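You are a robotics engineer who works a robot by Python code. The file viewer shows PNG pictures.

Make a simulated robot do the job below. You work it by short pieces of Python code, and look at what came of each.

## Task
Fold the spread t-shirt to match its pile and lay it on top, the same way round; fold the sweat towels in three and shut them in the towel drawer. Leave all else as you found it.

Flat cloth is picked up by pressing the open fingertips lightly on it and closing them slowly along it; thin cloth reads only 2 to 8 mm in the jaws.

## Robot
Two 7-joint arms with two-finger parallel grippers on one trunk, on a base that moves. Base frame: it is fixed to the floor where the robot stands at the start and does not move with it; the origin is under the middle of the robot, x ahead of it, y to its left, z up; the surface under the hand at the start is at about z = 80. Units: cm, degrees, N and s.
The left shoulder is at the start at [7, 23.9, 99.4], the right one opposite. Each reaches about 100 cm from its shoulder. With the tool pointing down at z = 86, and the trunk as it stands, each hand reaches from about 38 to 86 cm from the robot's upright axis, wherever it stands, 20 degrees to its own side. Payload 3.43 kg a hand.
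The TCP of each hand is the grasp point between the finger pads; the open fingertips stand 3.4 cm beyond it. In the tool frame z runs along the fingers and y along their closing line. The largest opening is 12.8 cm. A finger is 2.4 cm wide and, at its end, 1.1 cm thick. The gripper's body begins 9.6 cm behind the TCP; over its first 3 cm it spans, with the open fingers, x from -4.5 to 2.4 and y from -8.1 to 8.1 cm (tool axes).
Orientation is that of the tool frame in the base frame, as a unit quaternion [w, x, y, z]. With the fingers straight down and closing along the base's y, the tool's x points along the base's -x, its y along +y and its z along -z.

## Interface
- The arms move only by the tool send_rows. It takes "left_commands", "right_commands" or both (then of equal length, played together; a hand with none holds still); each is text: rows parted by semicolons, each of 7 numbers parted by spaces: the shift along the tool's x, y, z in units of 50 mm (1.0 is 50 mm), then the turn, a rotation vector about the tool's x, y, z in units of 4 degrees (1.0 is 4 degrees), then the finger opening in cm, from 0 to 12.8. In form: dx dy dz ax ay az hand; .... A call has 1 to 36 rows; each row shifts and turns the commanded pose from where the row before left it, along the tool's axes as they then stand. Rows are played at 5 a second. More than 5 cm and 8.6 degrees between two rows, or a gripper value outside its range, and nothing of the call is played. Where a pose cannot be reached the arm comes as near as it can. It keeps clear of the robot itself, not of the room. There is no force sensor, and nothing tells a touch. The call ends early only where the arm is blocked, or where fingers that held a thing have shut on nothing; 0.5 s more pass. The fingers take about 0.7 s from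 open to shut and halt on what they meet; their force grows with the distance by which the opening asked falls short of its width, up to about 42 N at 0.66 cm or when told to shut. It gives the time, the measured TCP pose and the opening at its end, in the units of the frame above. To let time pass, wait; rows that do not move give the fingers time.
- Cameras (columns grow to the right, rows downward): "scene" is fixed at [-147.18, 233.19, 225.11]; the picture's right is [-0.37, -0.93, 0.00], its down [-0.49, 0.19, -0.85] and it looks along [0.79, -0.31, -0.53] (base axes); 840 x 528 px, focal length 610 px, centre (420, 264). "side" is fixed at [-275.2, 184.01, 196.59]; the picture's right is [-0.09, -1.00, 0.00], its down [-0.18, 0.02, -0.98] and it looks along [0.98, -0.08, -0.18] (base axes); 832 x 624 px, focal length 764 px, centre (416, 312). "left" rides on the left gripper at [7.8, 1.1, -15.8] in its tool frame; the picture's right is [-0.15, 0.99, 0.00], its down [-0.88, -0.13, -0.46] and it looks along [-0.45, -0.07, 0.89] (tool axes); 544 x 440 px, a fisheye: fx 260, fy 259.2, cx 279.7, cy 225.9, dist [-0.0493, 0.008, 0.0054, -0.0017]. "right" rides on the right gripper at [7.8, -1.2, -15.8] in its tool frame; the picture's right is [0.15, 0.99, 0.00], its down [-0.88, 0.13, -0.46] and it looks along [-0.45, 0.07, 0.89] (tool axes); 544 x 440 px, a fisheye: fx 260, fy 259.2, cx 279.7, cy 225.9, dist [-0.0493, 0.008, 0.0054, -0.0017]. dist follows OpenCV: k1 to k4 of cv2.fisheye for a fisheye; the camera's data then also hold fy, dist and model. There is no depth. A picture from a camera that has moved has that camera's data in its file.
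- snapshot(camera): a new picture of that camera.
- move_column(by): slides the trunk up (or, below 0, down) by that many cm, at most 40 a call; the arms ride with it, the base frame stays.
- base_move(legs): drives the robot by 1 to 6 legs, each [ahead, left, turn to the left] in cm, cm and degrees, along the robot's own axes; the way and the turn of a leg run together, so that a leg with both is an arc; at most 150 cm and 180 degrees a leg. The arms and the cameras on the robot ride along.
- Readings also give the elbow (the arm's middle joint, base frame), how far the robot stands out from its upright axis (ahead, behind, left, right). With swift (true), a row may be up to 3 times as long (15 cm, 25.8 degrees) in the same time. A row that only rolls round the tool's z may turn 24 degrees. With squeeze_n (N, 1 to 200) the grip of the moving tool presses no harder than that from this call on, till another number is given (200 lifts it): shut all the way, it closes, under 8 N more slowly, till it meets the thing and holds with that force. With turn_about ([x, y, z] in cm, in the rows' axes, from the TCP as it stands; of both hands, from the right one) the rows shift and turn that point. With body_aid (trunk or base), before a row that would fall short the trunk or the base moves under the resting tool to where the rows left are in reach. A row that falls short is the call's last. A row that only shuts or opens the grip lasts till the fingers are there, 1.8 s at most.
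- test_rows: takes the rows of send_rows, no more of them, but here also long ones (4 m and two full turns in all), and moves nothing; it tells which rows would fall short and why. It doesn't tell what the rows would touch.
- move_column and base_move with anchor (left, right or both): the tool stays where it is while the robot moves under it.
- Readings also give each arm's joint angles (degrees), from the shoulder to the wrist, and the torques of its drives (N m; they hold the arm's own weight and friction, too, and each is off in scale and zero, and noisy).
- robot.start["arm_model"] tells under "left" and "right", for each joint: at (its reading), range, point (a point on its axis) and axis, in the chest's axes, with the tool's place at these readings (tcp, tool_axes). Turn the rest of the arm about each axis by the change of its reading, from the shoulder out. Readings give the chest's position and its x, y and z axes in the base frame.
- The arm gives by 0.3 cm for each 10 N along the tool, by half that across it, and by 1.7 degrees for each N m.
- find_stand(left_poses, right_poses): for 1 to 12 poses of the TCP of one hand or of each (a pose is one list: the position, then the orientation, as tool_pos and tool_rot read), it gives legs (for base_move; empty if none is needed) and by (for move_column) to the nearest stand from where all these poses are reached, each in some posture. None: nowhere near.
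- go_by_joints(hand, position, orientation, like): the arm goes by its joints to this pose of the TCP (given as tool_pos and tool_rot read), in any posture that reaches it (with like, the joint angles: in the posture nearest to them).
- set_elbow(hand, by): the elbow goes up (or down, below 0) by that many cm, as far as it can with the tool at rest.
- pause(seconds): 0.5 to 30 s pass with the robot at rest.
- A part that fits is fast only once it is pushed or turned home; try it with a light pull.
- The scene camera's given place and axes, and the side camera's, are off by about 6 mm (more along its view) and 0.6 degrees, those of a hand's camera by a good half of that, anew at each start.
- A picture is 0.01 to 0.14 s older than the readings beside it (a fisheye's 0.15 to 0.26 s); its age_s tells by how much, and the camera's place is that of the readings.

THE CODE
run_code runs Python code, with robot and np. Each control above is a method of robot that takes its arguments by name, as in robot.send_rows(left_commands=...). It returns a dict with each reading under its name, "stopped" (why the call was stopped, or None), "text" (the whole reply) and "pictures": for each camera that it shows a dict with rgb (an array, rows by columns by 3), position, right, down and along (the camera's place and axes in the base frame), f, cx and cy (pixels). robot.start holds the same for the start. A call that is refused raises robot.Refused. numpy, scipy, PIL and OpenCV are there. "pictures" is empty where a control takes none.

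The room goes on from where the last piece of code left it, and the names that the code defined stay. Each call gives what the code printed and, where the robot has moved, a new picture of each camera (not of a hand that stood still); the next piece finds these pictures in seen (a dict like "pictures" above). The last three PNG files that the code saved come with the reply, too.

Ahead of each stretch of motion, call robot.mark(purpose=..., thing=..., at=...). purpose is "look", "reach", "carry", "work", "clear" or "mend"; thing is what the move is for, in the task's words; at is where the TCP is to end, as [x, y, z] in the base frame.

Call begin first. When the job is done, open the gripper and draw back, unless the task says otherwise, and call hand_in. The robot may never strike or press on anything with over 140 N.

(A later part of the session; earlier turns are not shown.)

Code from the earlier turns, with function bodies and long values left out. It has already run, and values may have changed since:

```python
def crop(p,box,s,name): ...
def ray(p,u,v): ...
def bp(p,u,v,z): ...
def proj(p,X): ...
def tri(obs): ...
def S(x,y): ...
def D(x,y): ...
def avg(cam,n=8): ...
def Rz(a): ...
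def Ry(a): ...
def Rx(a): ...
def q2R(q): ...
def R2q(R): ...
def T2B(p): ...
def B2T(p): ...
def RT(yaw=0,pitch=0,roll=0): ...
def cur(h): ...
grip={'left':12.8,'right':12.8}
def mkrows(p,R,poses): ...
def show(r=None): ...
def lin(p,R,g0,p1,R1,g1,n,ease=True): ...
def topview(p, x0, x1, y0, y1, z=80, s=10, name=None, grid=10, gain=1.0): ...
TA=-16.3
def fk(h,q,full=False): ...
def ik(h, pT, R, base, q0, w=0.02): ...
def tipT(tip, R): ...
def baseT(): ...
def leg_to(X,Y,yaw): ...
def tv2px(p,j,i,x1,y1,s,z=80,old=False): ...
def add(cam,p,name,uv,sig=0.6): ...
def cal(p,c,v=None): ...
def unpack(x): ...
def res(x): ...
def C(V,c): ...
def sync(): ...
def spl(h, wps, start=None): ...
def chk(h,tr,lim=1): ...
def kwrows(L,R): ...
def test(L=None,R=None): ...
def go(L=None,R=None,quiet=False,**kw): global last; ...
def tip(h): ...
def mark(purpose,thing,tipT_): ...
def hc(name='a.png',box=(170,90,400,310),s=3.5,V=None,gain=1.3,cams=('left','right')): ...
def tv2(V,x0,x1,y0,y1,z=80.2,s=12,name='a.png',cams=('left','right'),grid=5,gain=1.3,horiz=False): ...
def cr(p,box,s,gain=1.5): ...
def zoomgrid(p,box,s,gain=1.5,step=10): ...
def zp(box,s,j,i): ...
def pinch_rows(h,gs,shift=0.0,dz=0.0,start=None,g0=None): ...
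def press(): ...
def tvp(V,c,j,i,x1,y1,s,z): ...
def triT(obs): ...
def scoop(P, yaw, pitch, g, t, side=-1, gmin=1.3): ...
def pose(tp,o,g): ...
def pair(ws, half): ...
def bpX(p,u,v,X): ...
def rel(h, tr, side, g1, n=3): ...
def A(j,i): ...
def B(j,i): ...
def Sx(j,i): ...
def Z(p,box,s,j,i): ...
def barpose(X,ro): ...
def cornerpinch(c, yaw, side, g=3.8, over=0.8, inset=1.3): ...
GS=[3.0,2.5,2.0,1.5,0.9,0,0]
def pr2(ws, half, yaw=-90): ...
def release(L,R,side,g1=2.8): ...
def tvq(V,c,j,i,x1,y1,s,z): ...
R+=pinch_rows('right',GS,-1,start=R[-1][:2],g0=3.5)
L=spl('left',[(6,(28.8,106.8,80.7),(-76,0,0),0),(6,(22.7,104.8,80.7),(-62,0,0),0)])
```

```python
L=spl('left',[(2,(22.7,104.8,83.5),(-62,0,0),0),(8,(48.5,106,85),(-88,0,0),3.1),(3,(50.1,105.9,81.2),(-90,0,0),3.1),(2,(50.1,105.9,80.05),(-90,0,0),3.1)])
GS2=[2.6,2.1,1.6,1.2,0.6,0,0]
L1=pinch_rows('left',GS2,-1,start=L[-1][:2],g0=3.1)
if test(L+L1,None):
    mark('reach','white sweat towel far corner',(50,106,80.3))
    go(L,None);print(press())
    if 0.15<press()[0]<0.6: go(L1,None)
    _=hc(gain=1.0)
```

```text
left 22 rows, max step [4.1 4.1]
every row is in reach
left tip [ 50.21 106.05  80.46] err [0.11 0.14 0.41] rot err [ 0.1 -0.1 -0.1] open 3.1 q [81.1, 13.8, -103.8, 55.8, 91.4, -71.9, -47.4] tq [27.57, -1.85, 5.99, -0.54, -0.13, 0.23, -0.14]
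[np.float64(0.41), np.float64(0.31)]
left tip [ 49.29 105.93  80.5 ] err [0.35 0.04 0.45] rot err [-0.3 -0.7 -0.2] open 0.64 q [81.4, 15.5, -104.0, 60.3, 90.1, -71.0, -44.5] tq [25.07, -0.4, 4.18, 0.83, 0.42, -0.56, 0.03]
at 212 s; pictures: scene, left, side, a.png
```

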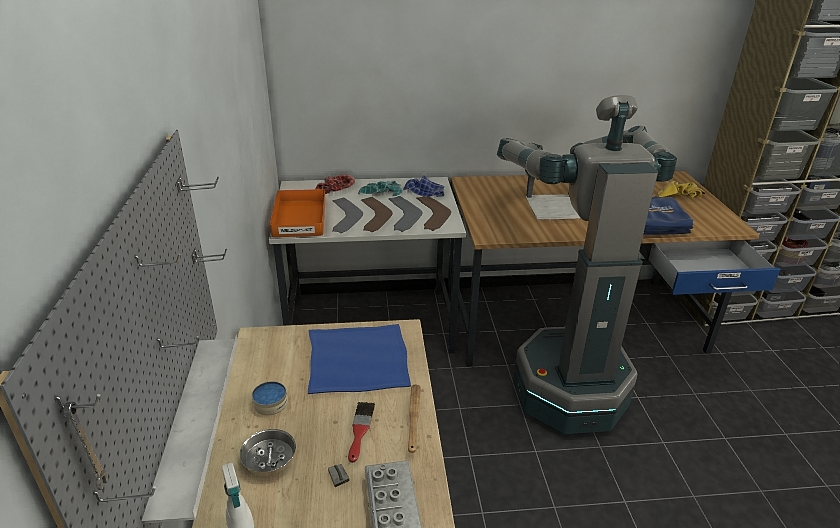

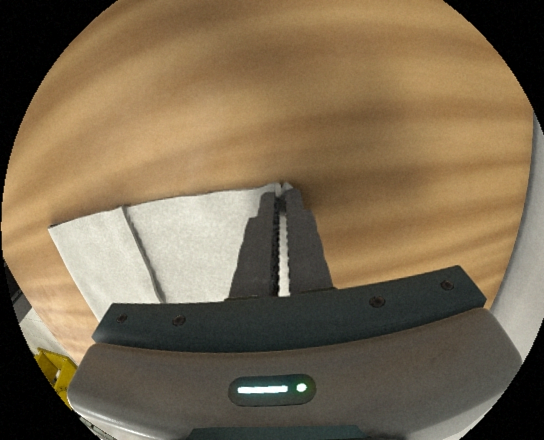

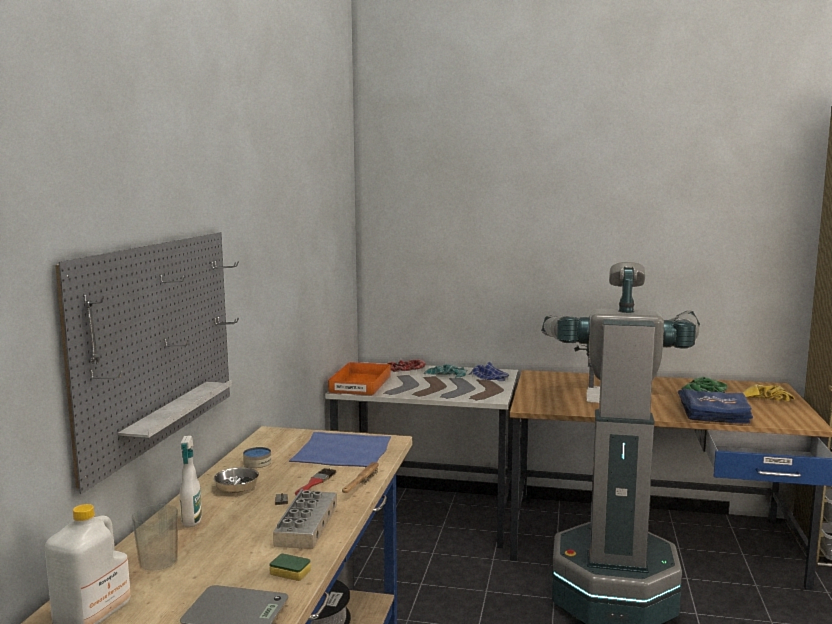

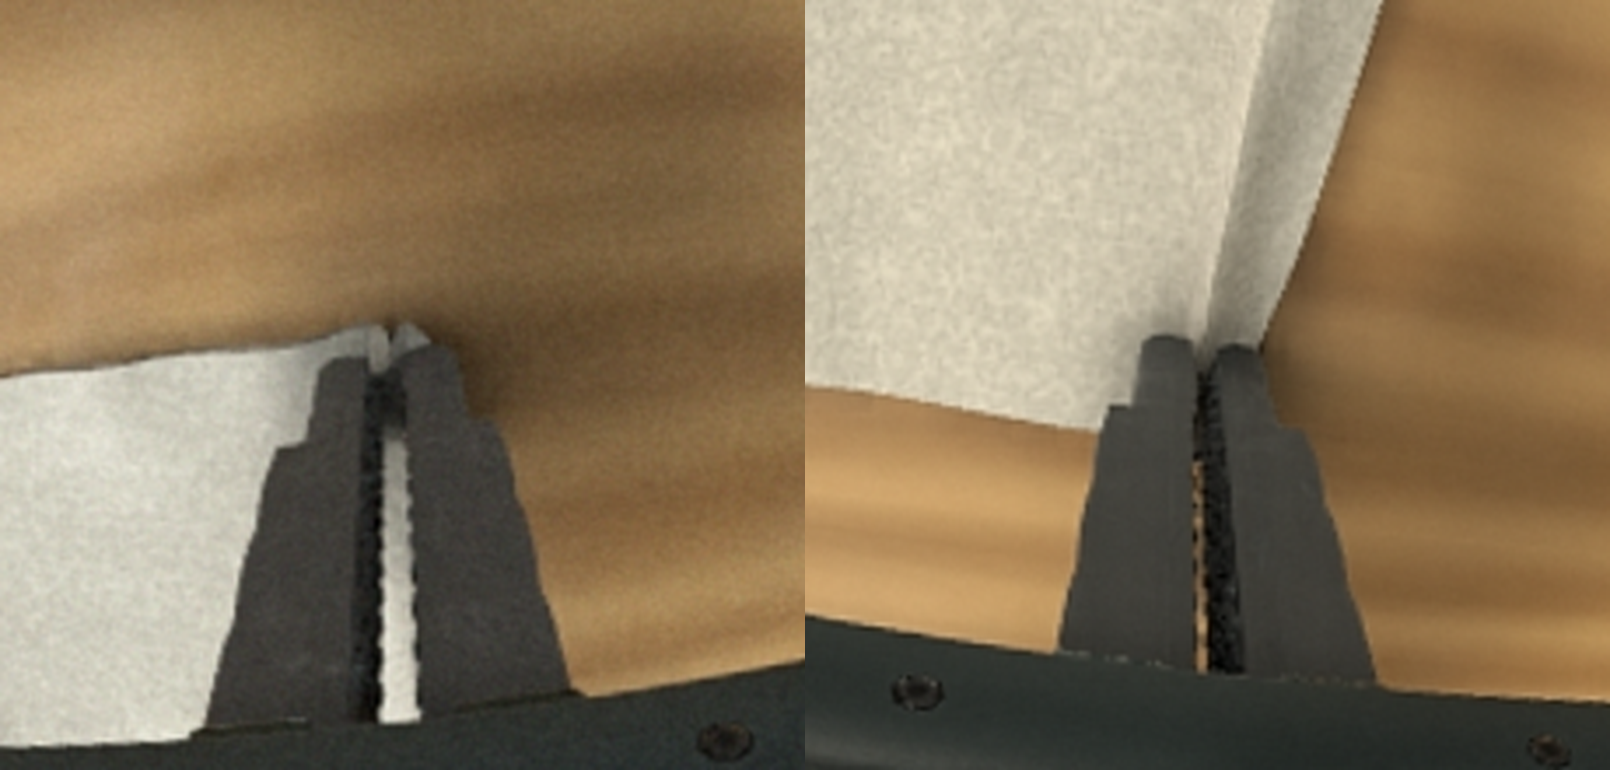

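```python
L=spl('left',[(2,(47.2,105.9,82.4),(-90,0,4),0),(4,(37.5,106.1,89.5),(-90,0,20),0),(3,(30.5,106.3,86.2),(-90,0,34),0),(3,(26.6,106.3,82.9),(-90,0,44),0)])
R=spl('right',[(2,(46.4,82.5,82.3),(-90,0,4),0),(4,(37.5,82.8,88.8),(-90,0,20),0),(3,(31.2,83.0,85.9),(-90,0,34),0),(3,(27.6,83.0,82.9),(-90,0,44),0)])
L1,R1,tl,tr_=release(L,R,-1,2.6)
grip['left']=grip['right']=2.6
L2=spl('left',[(4,tl+[-5,0,1.2],(-90,0,38),2.6),(3,(22,107,88),(-80,0,25),3.5),(11,(29.5,107,89),(0,0,0),4.6)],start=L1[-1][:2])
R2=spl('right',[(4,tr_+[-5,0,1.2],(-90,0,38),2.6),(3,(23,82,88),(-80,0,25),3.5),(11,(29.5,82,89),(0,0,0),4.6)],start=R1[-1][:2])
grip['left']=grip['right']=0
if test(L+L1+L2,R+R1+R2):
    mark('work','white sweat towel',(27,94,82.9)); go(L+L1,R+R1)
```

```text
left 33 rows, max step [3.5 9.4]
right 33 rows, max step [3.2 9.4]
every row is in reach
left tip [ 27.35 106.4   83.51] err [ 0.06  0.1  -0.06] rot err [-0.1 -0.   0.1] open 2.64 q [76.5, 28.3, -122.3, 135.4, 13.6, -95.2, 30.1] tq [22.4, 0.59, 6.31, 4.66, -0.65, -0.36, -0.13]
right tip [28.29 83.13 83.49] err [ 0.    0.12 -0.08] rot err [ 0.  -0.1  0.2] open 2.59 q [85.8, 20.6, -132.6, 133.6, -162.0, 91.0, 42.2] tq [23.24, 1.11, 7.84, 3.16, -0.7, 0.67, 0.14]
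at 215 s; pictures: scene, right, left, side
```

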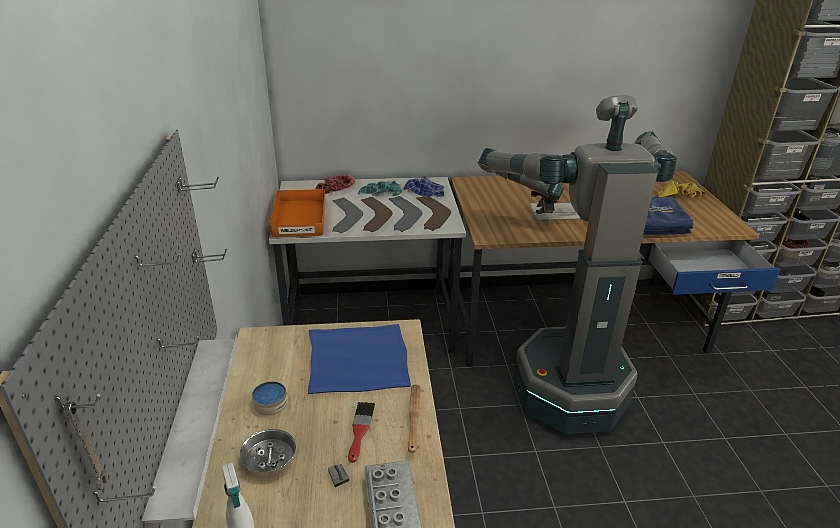

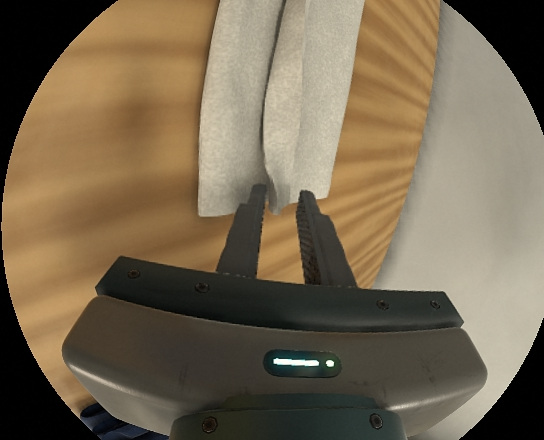

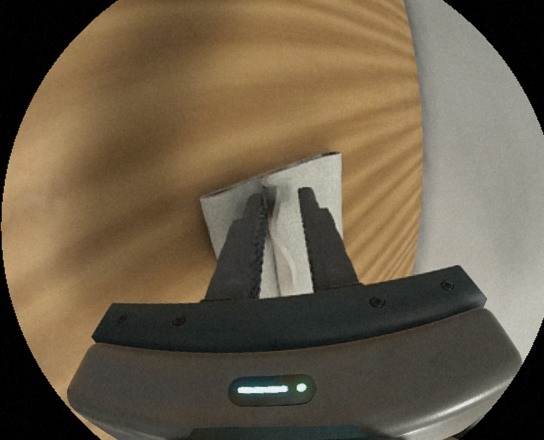

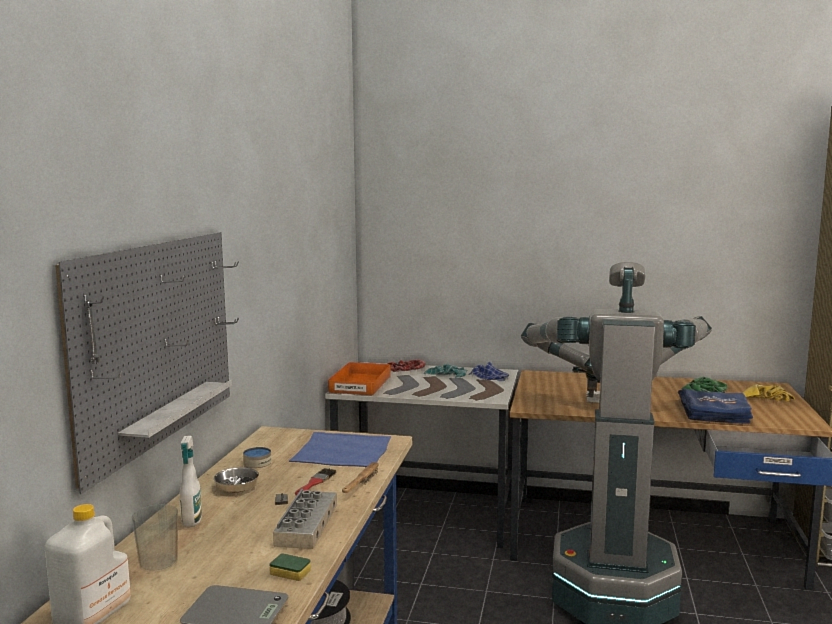

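```python
Va=hc(box=(170,60,400,310),gain=1.0)
tv2(Va,14,46,74,114,z=81.2,s=18,name='b.png',cams=('left','right'),gain=1.0,horiz=True)
```

```text
at 216 s; pictures: a.png, b.png
```

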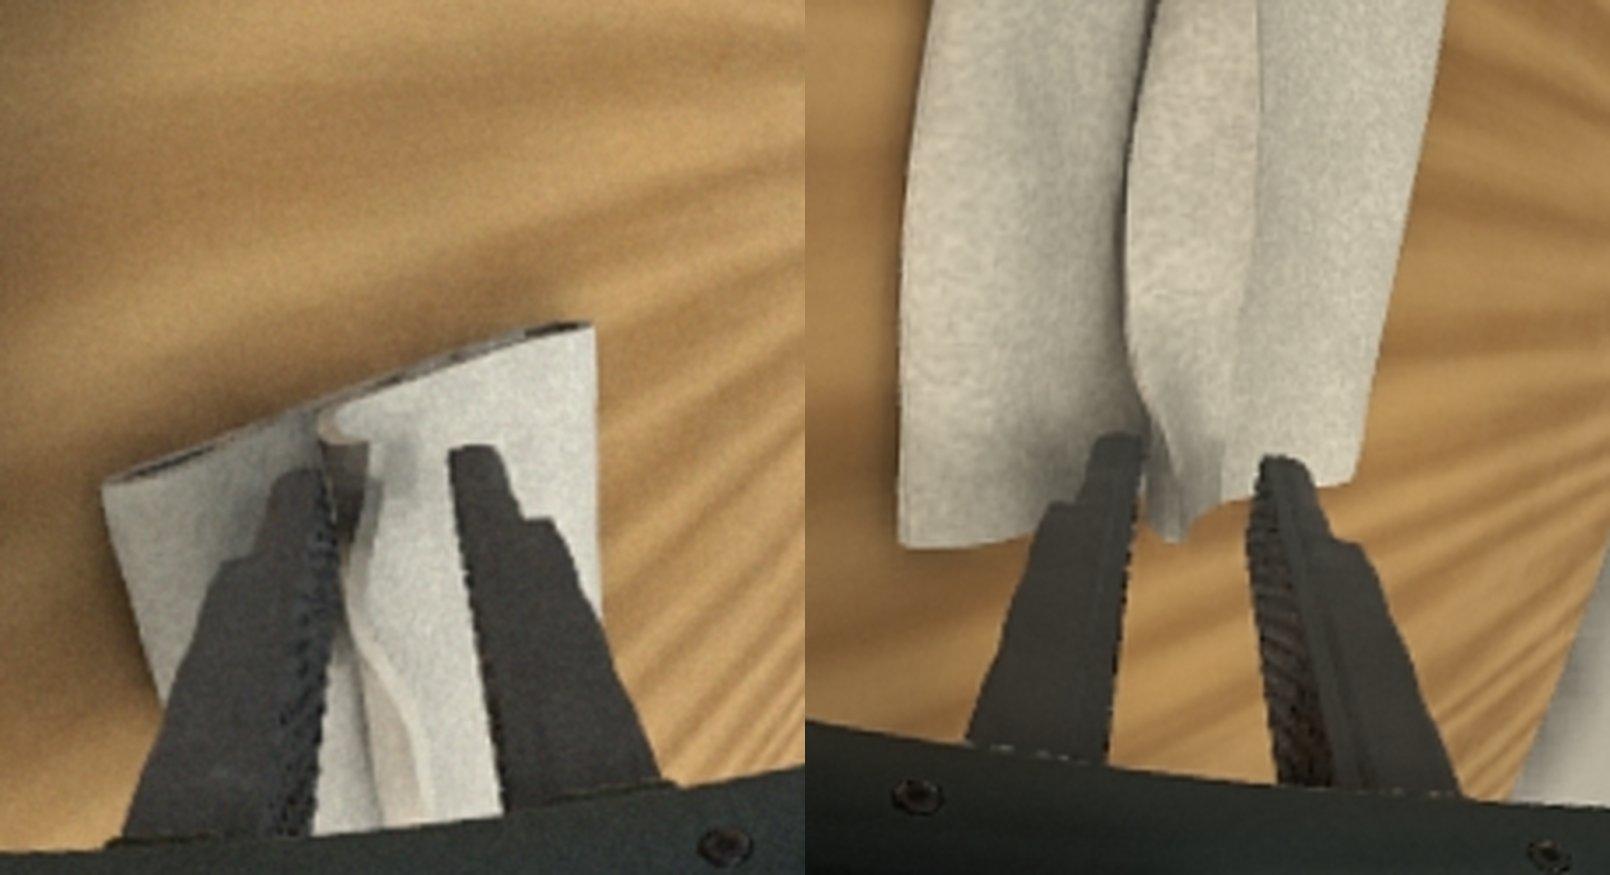

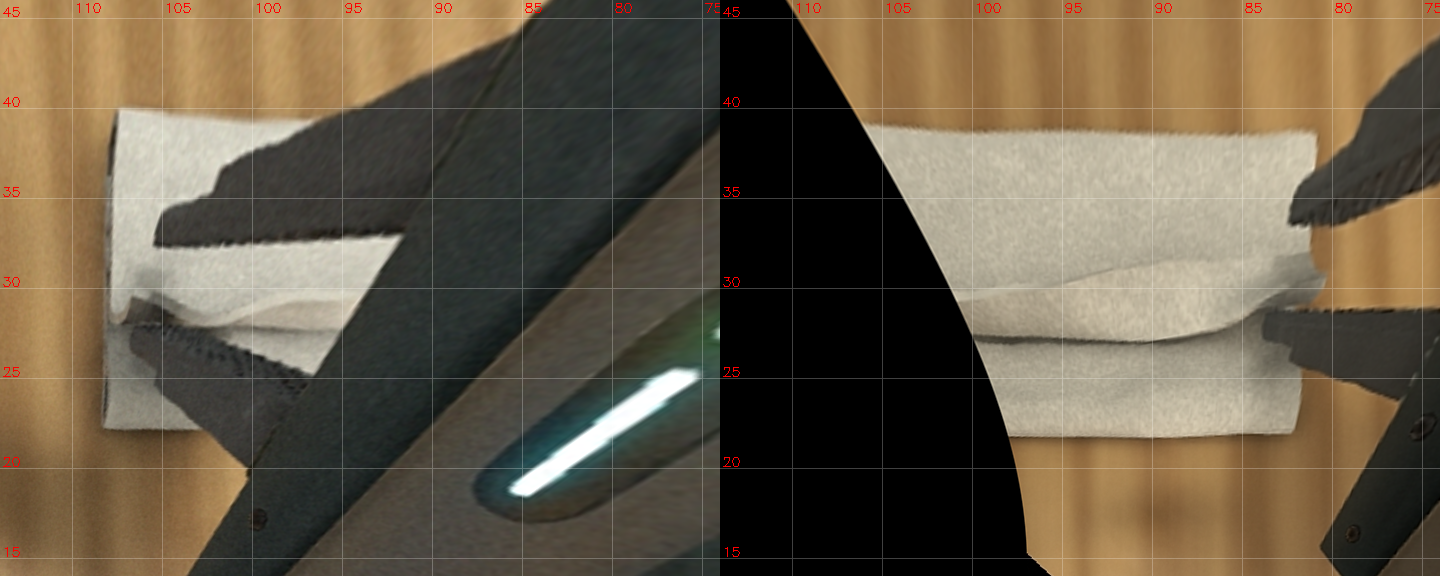

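```python
L=spl('left',[(5,(26.6,106.3,83.5),(-90,0,10),6.0)])
R=spl('right',[(5,(27.6,83.0,83.5),(-90,0,10),6.6)])
if test(L,R):
    mark('clear','white sweat towel',(27,94,83.5)); go(L,R)
    Va=hc(box=(170,60,400,310),gain=1.0)
    tv2(Va,14,46,74,114,z=81.2,s=18,name='b.png',cams=('left','right'),gain=1.0,horiz=True)
```

```text
left 5 rows, max step [0.4 8.9]
right 5 rows, max step [0.4 8.9]
every row is in reach
Traceback (most recent call last):
  File "code71", line 5, in <module>
    mark('clear','white sweat towel',(27,94,83.5)); go(L,R)
                                                    ~~^^^^^
  File "code13", line 44, in go
    last=robot.send_rows(**kwrows(L,R),**kw)
Refused: row 3 steps farther than a row can; nothing moved
at 216 s; pictures: scene, side
```

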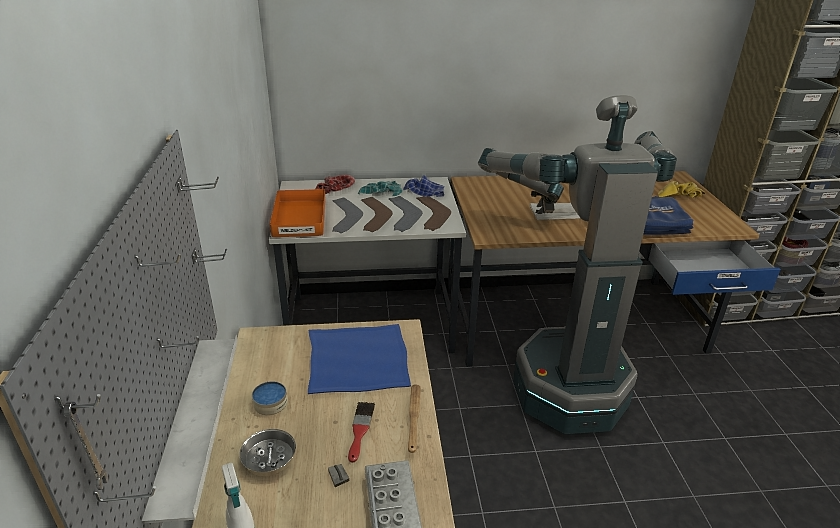

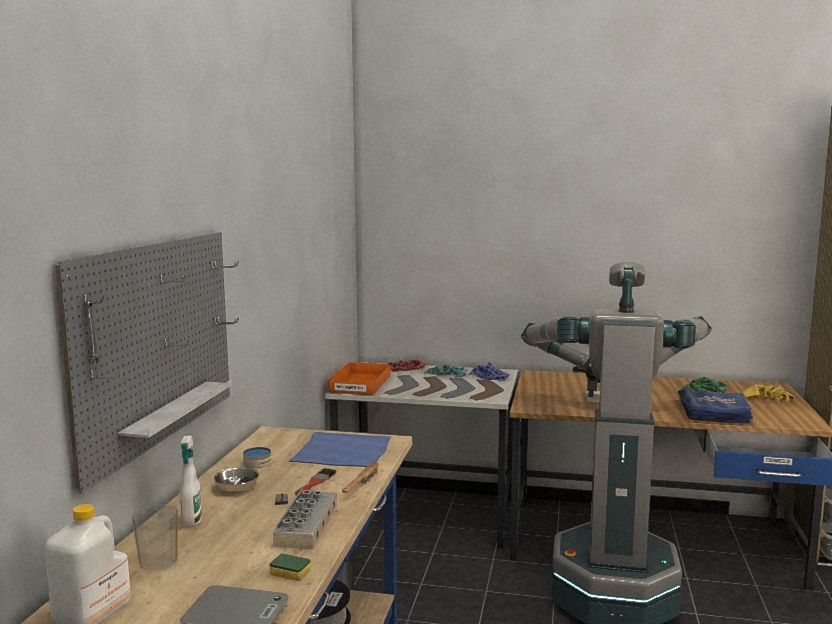

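```python
L=spl('left',[(6,(26.6,106.3,83.5),(-90,0,10),6.0)])
R=spl('right',[(6,(27.6,83.0,83.5),(-90,0,10),6.6)])
go(L,R)
Va=hc(box=(170,60,400,310),gain=1.0)
tv2(Va,14,46,74,114,z=81.2,s=18,name='b.png',cams=('left','right'),gain=1.0,horiz=True)
```

```text
left tip [ 26.7  106.43  83.45] err [ 0.09  0.13 -0.05] rot err [-0.1 -0.2 -0.1] open 6.04 q [87.4, 31.7, -113.2, 122.0, 63.5, -71.4, 6.7] tq [24.3, -0.72, 8.14, 1.82, -0.34, -0.14, -0.08]
right tip [27.63 83.09 83.49] err [ 0.02  0.1  -0.01] rot err [-0.2 -0.1  0.2] open 6.6 q [95.0, 26.3, -122.7, 119.9, -113.6, 63.0, 10.7] tq [24.42, 0.03, 9.22, 1.05, -0.43, 0.32, 0.16]
at 218 s; pictures: scene, right, left, side, a.png, b.png
```

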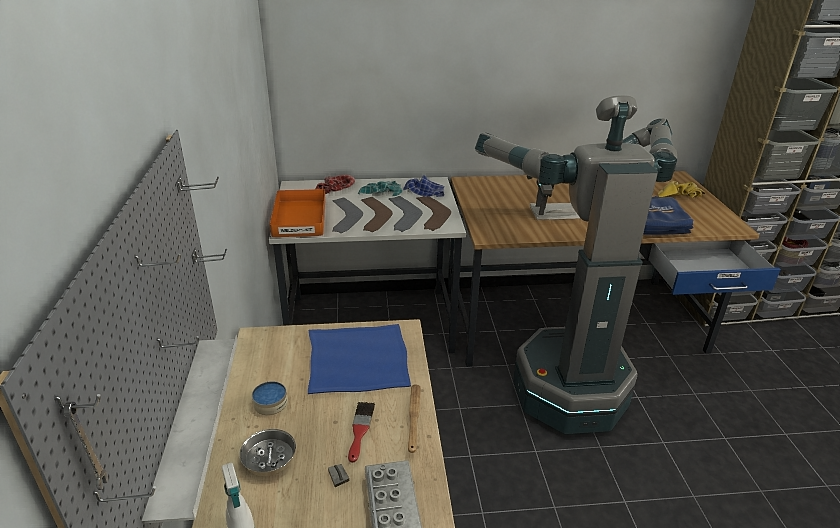

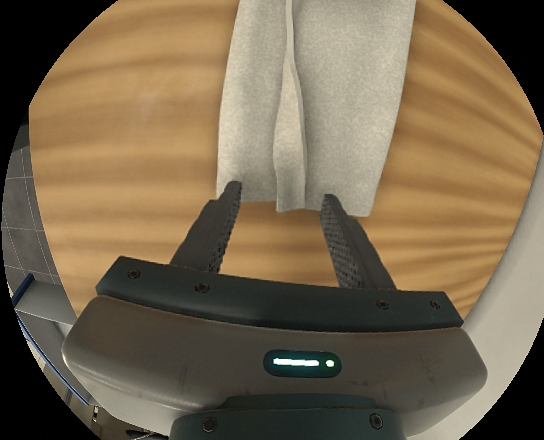

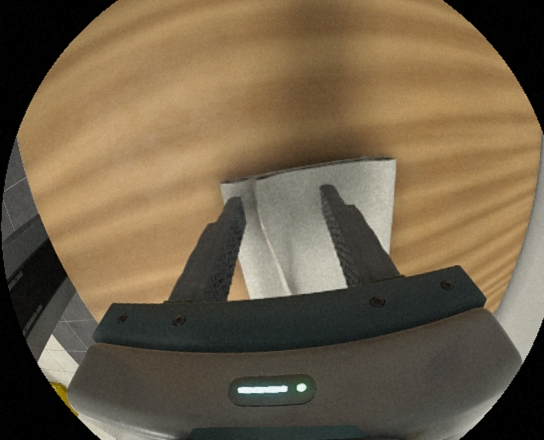

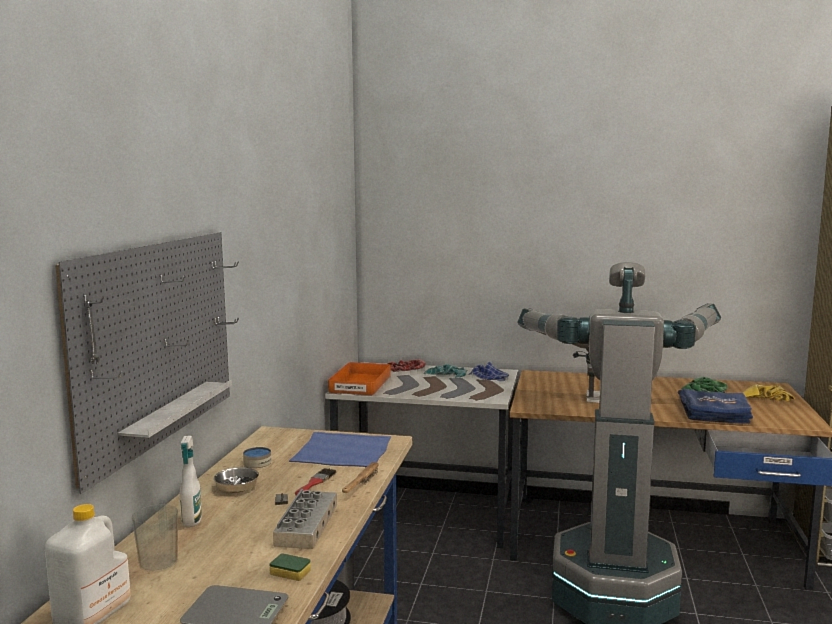

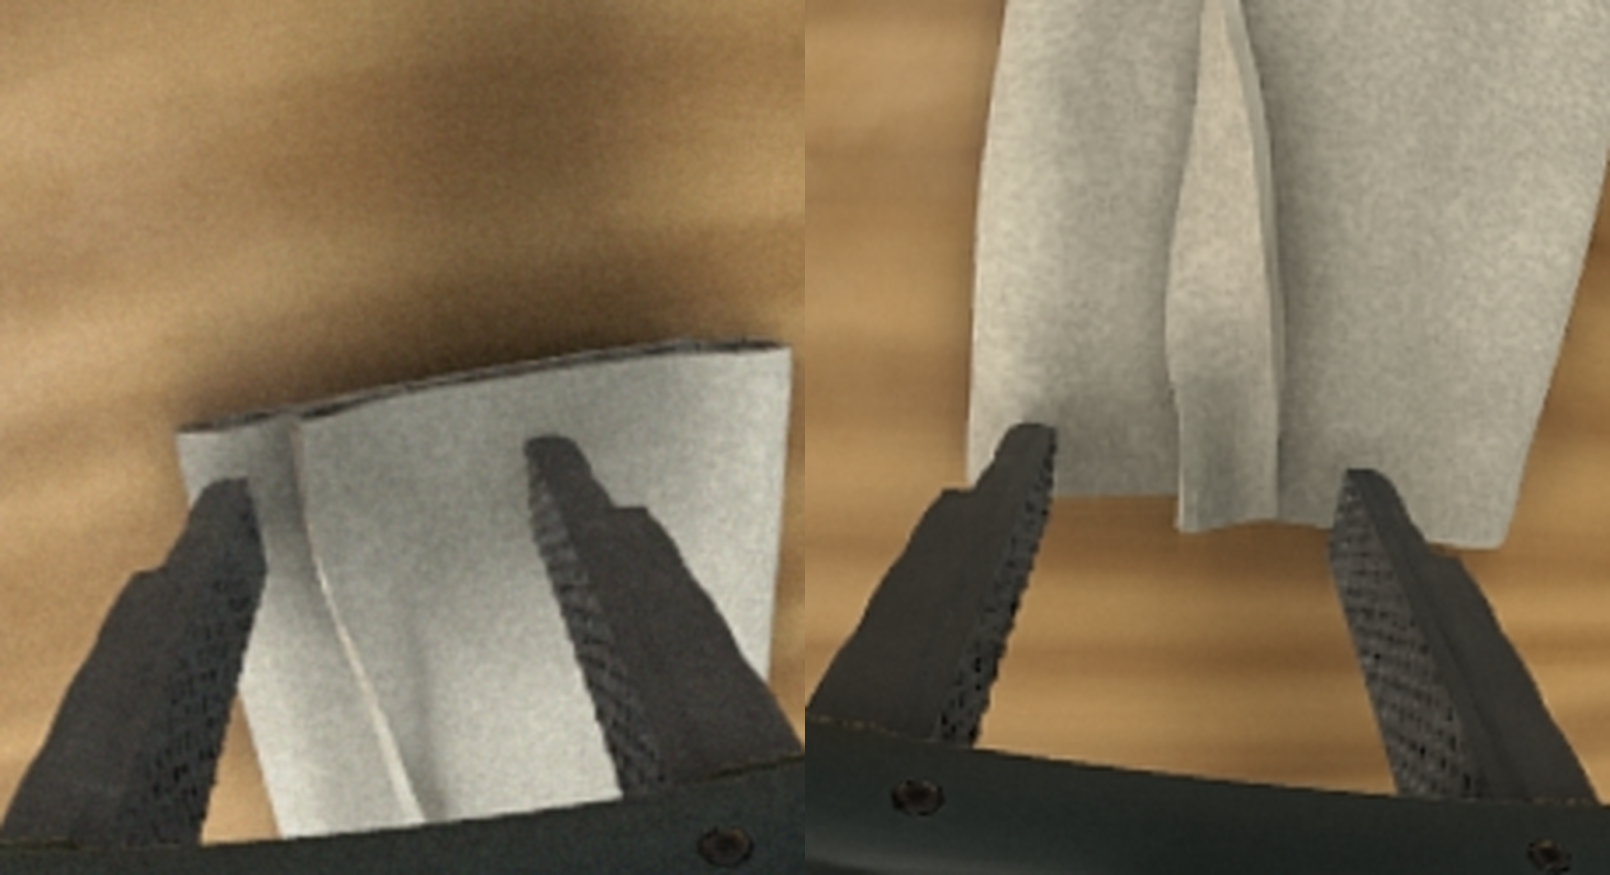

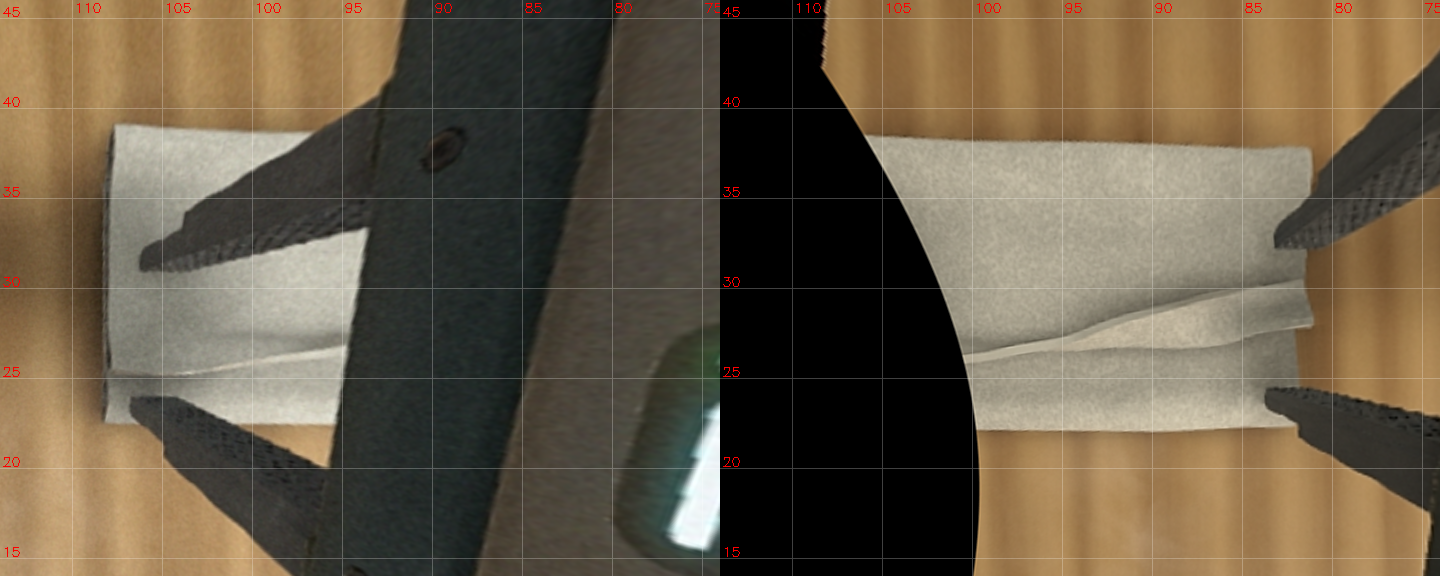

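```python
show()
from PIL import Image
for c in ['right','left','scene']:
    p=robot.snapshot(camera=c)['pictures'][c]
    Image.fromarray(p['rgb']).resize((p['rgb'].shape[1]*2,p['rgb'].shape[0]*2),Image.LANCZOS).save(f'/tmp/s_{c}.png')
```

```text
left T [ 26.1  106.43  86.8 ] ypr [-90.1   0.1  10.3] open 6.04 q [87.4, 31.7, -113.2, 122.0, 63.5, -71.4, 6.7] elbT [ 20. 138. 122.]
right T [27.03 83.1  86.84] ypr [-89.8   0.1  10.1] open 6.6 q [95.0, 26.3, -122.7, 119.9, -113.6, 63.0, 10.7] elbT [ 22.  54. 127.]
t 217.9 stopped None baseT [-24.5  94.1] 0.3 chest z 125.21
at 218 s; pictures: s_right.png, s_left.png, s_scene.png
```

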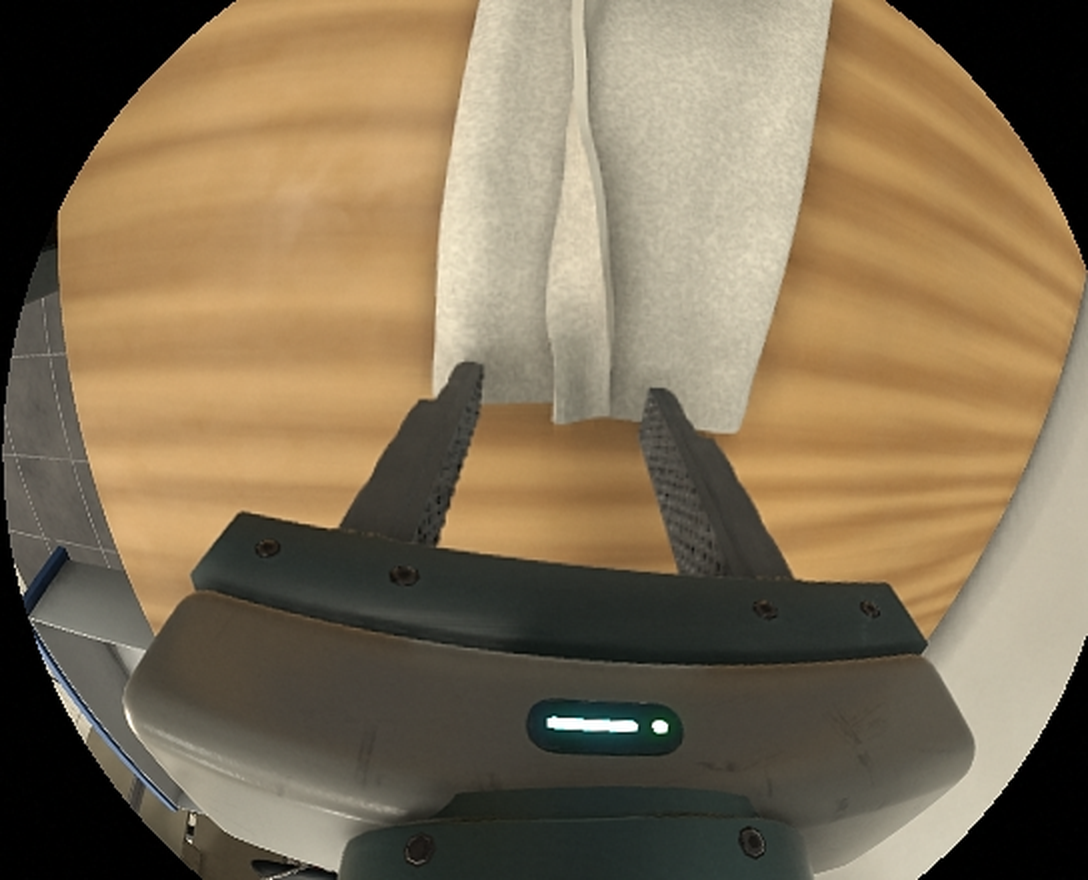

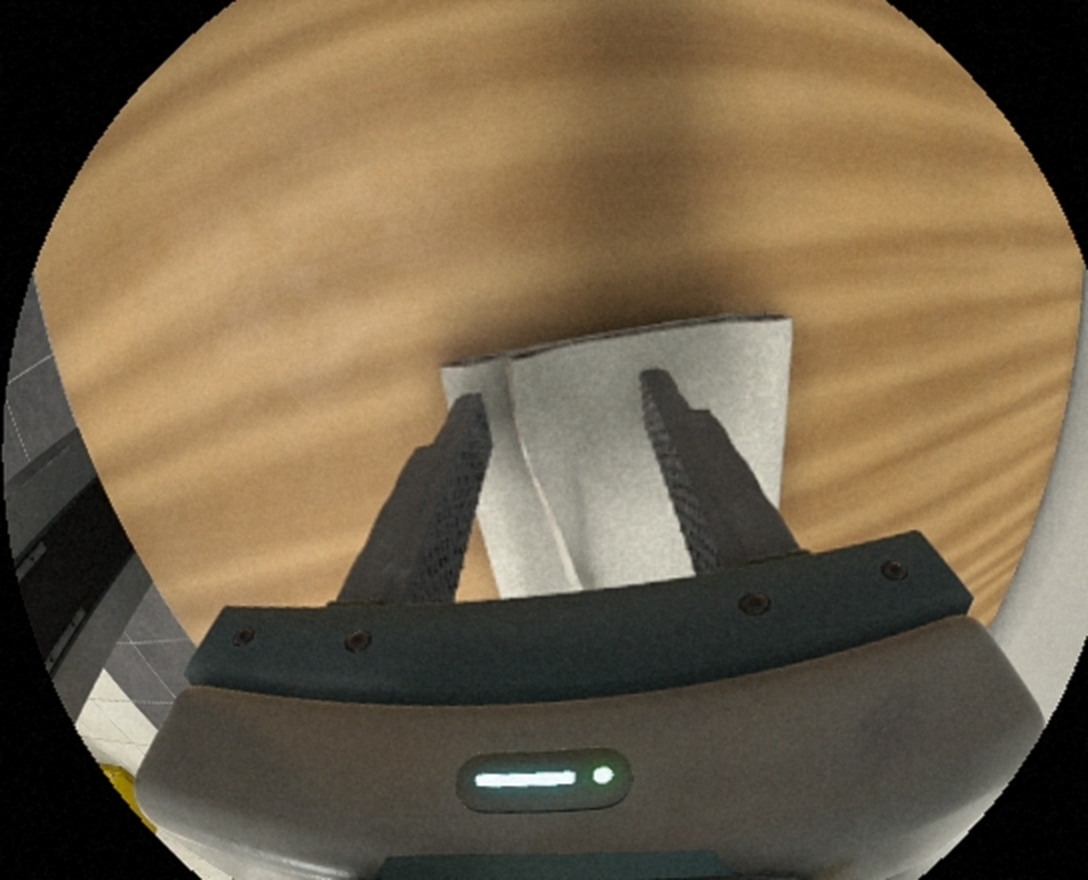

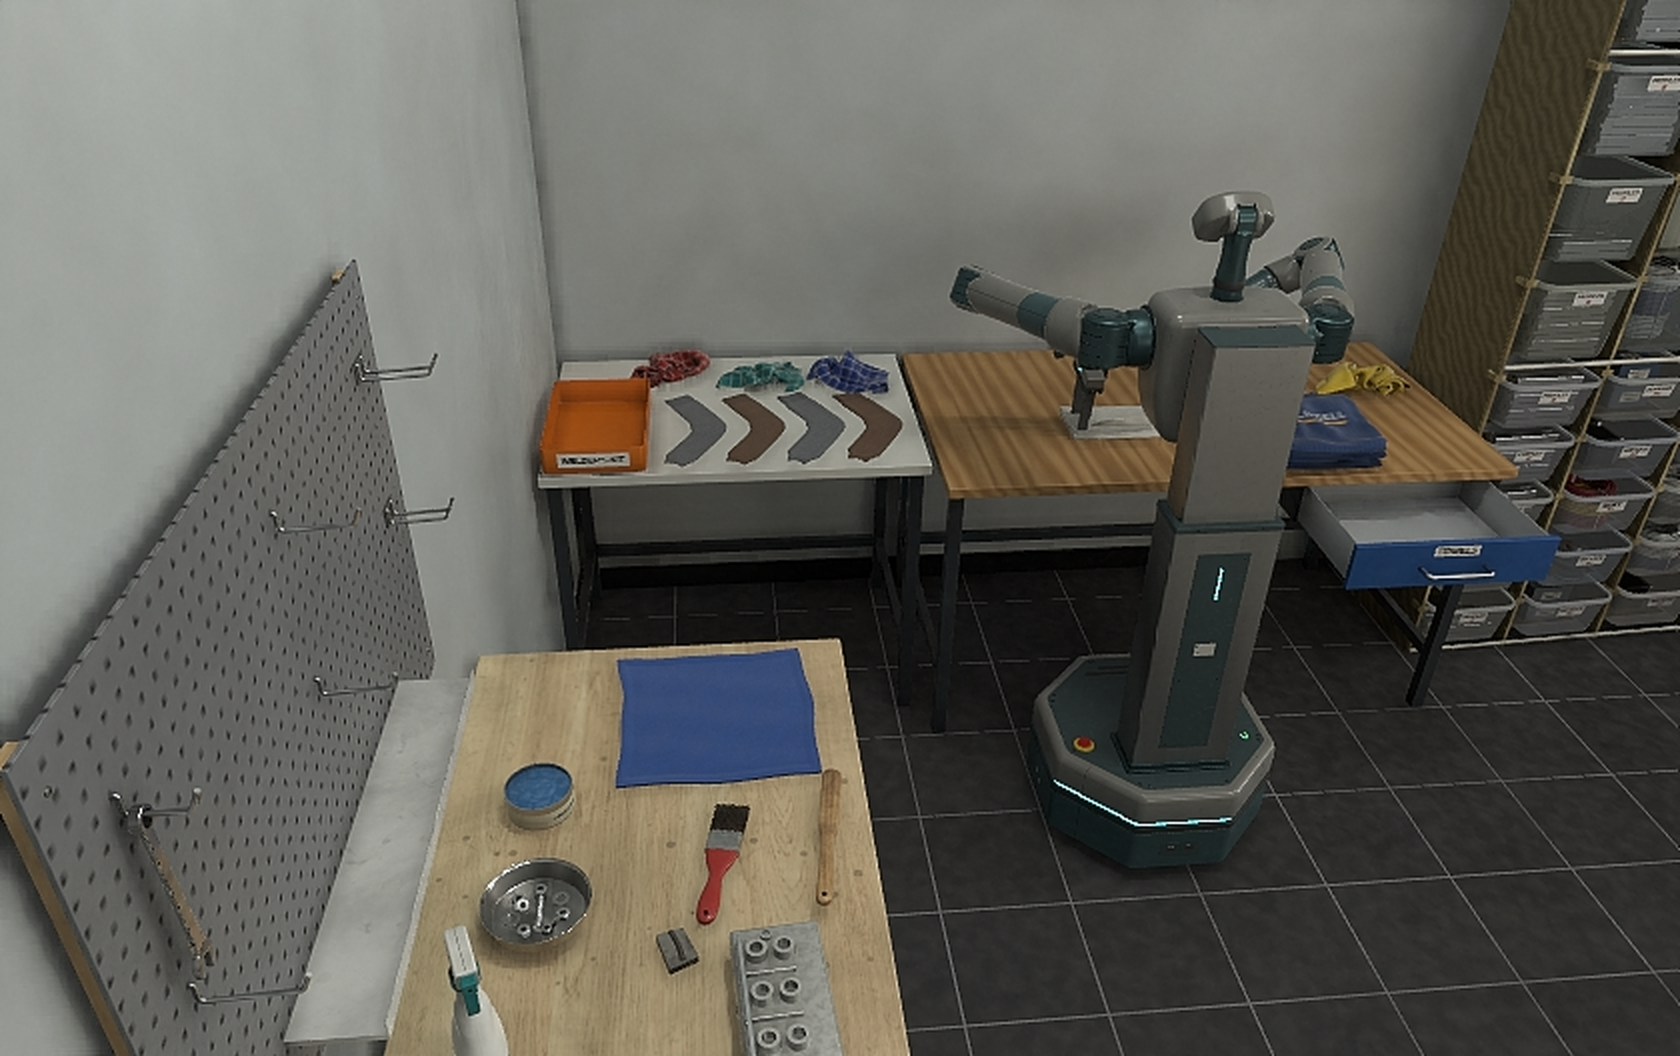

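```python
print(GS,GS2)
V={c:avg(c) for c in ['left','right','scene','side']}
hc('a.png',box=(190,60,400,260),s=4.5,V=V)
tv2(V,15,45,75,112,z=81.3,s=22,name='b.png',horiz=True)
```

```text
[3.0, 2.5, 2.0, 1.5, 0.9, 0, 0] [2.6, 2.1, 1.6, 1.2, 0.6, 0, 0]
at 218 s; pictures: a.png, b.png
```

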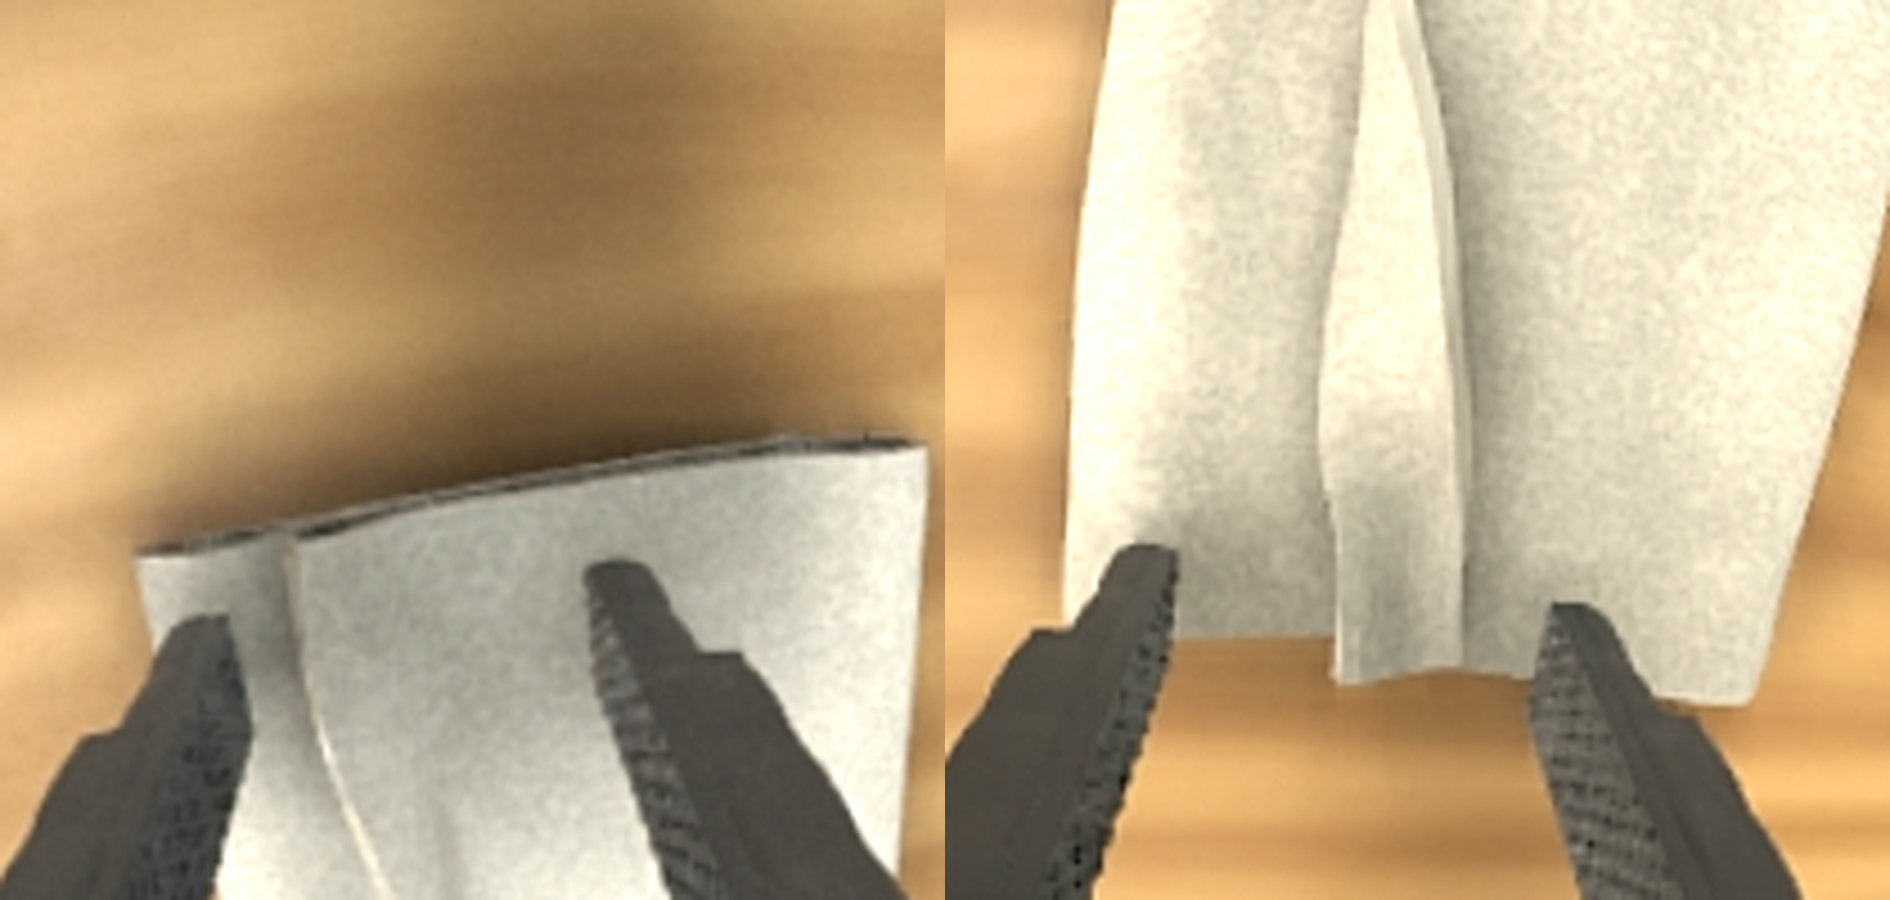

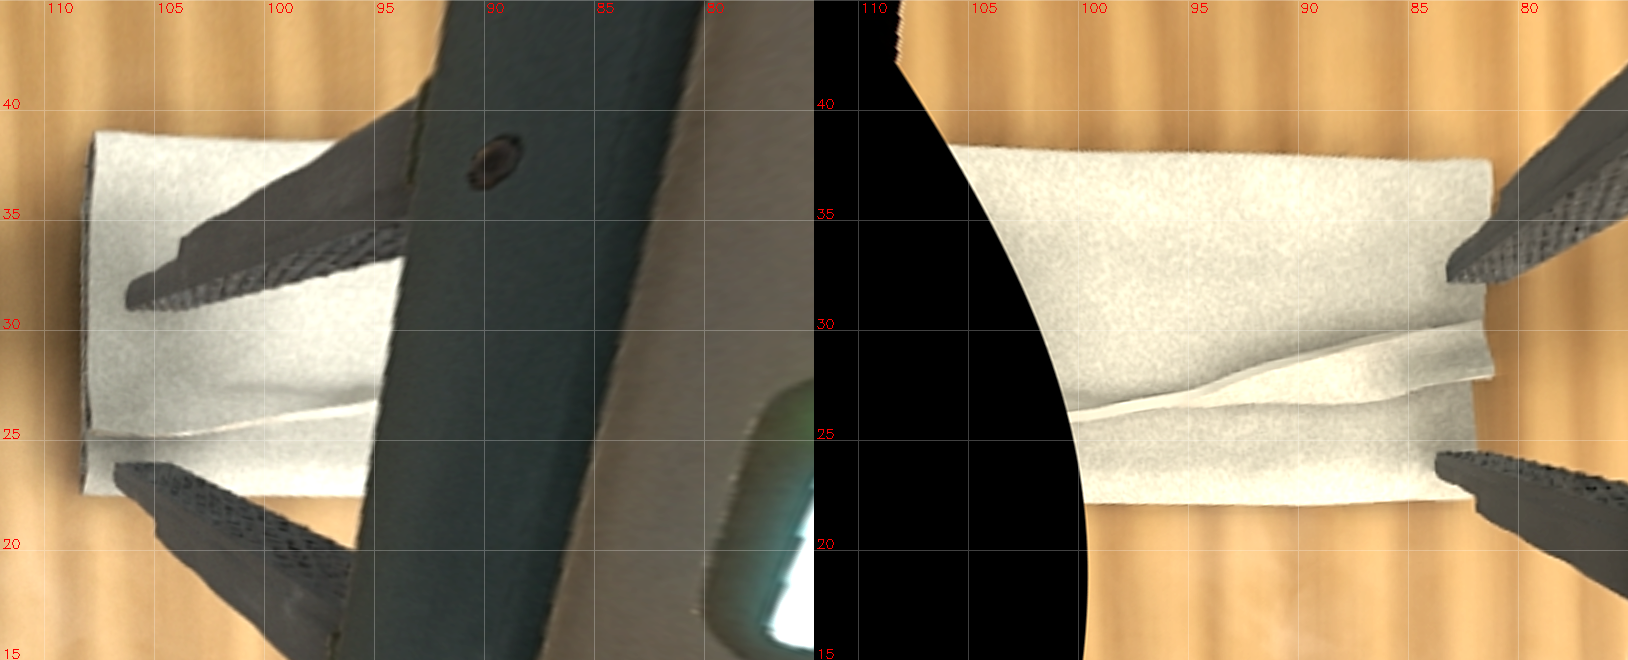

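```python
def fin(P,ro,g,side=1,yaw=-90):
    y=(Rz(-TA)@RT(yaw,0,ro))[:,1]
    return np.array(P,float)-side*y*g/2
g=6.6
W=[(4,fin((31.3,83.3,81.75),-10,g),(-90,0,-10),g),(3,fin((28.3,83.3,81.95),-10,g),(-90,0,-10),g),(3,fin((25.3,83.3,82.2),-8,g),(-90,0,-8),g),(3,fin((24.0,83.3,84.8),-4,g),(-90,0,-4),g)]
R=spl('right',W)
if test(None,R):
    mark('mend','white sweat towel',W[-1][1]); go(None,R)
V={c:avg(c,4) for c in ['left','right']}
tv2(V,15,45,75,112,z=81.3,s=22,name='b.png',horiz=True)
```

```text
right 13 rows, max step [1.2 6.2]
every row is in reach
right tip [20.74 83.35 84.95] err [ 0.03  0.06 -0.08] rot err [-0.2  0.   0.1] open 6.6 q [97.1, 26.0, -122.6, 121.1, -96.1, 61.3, 4.0] tq [24.05, 0.03, 8.79, 0.56, -0.08, 0.11, 0.09]
at 221 s; pictures: scene, right, side, b.png
```

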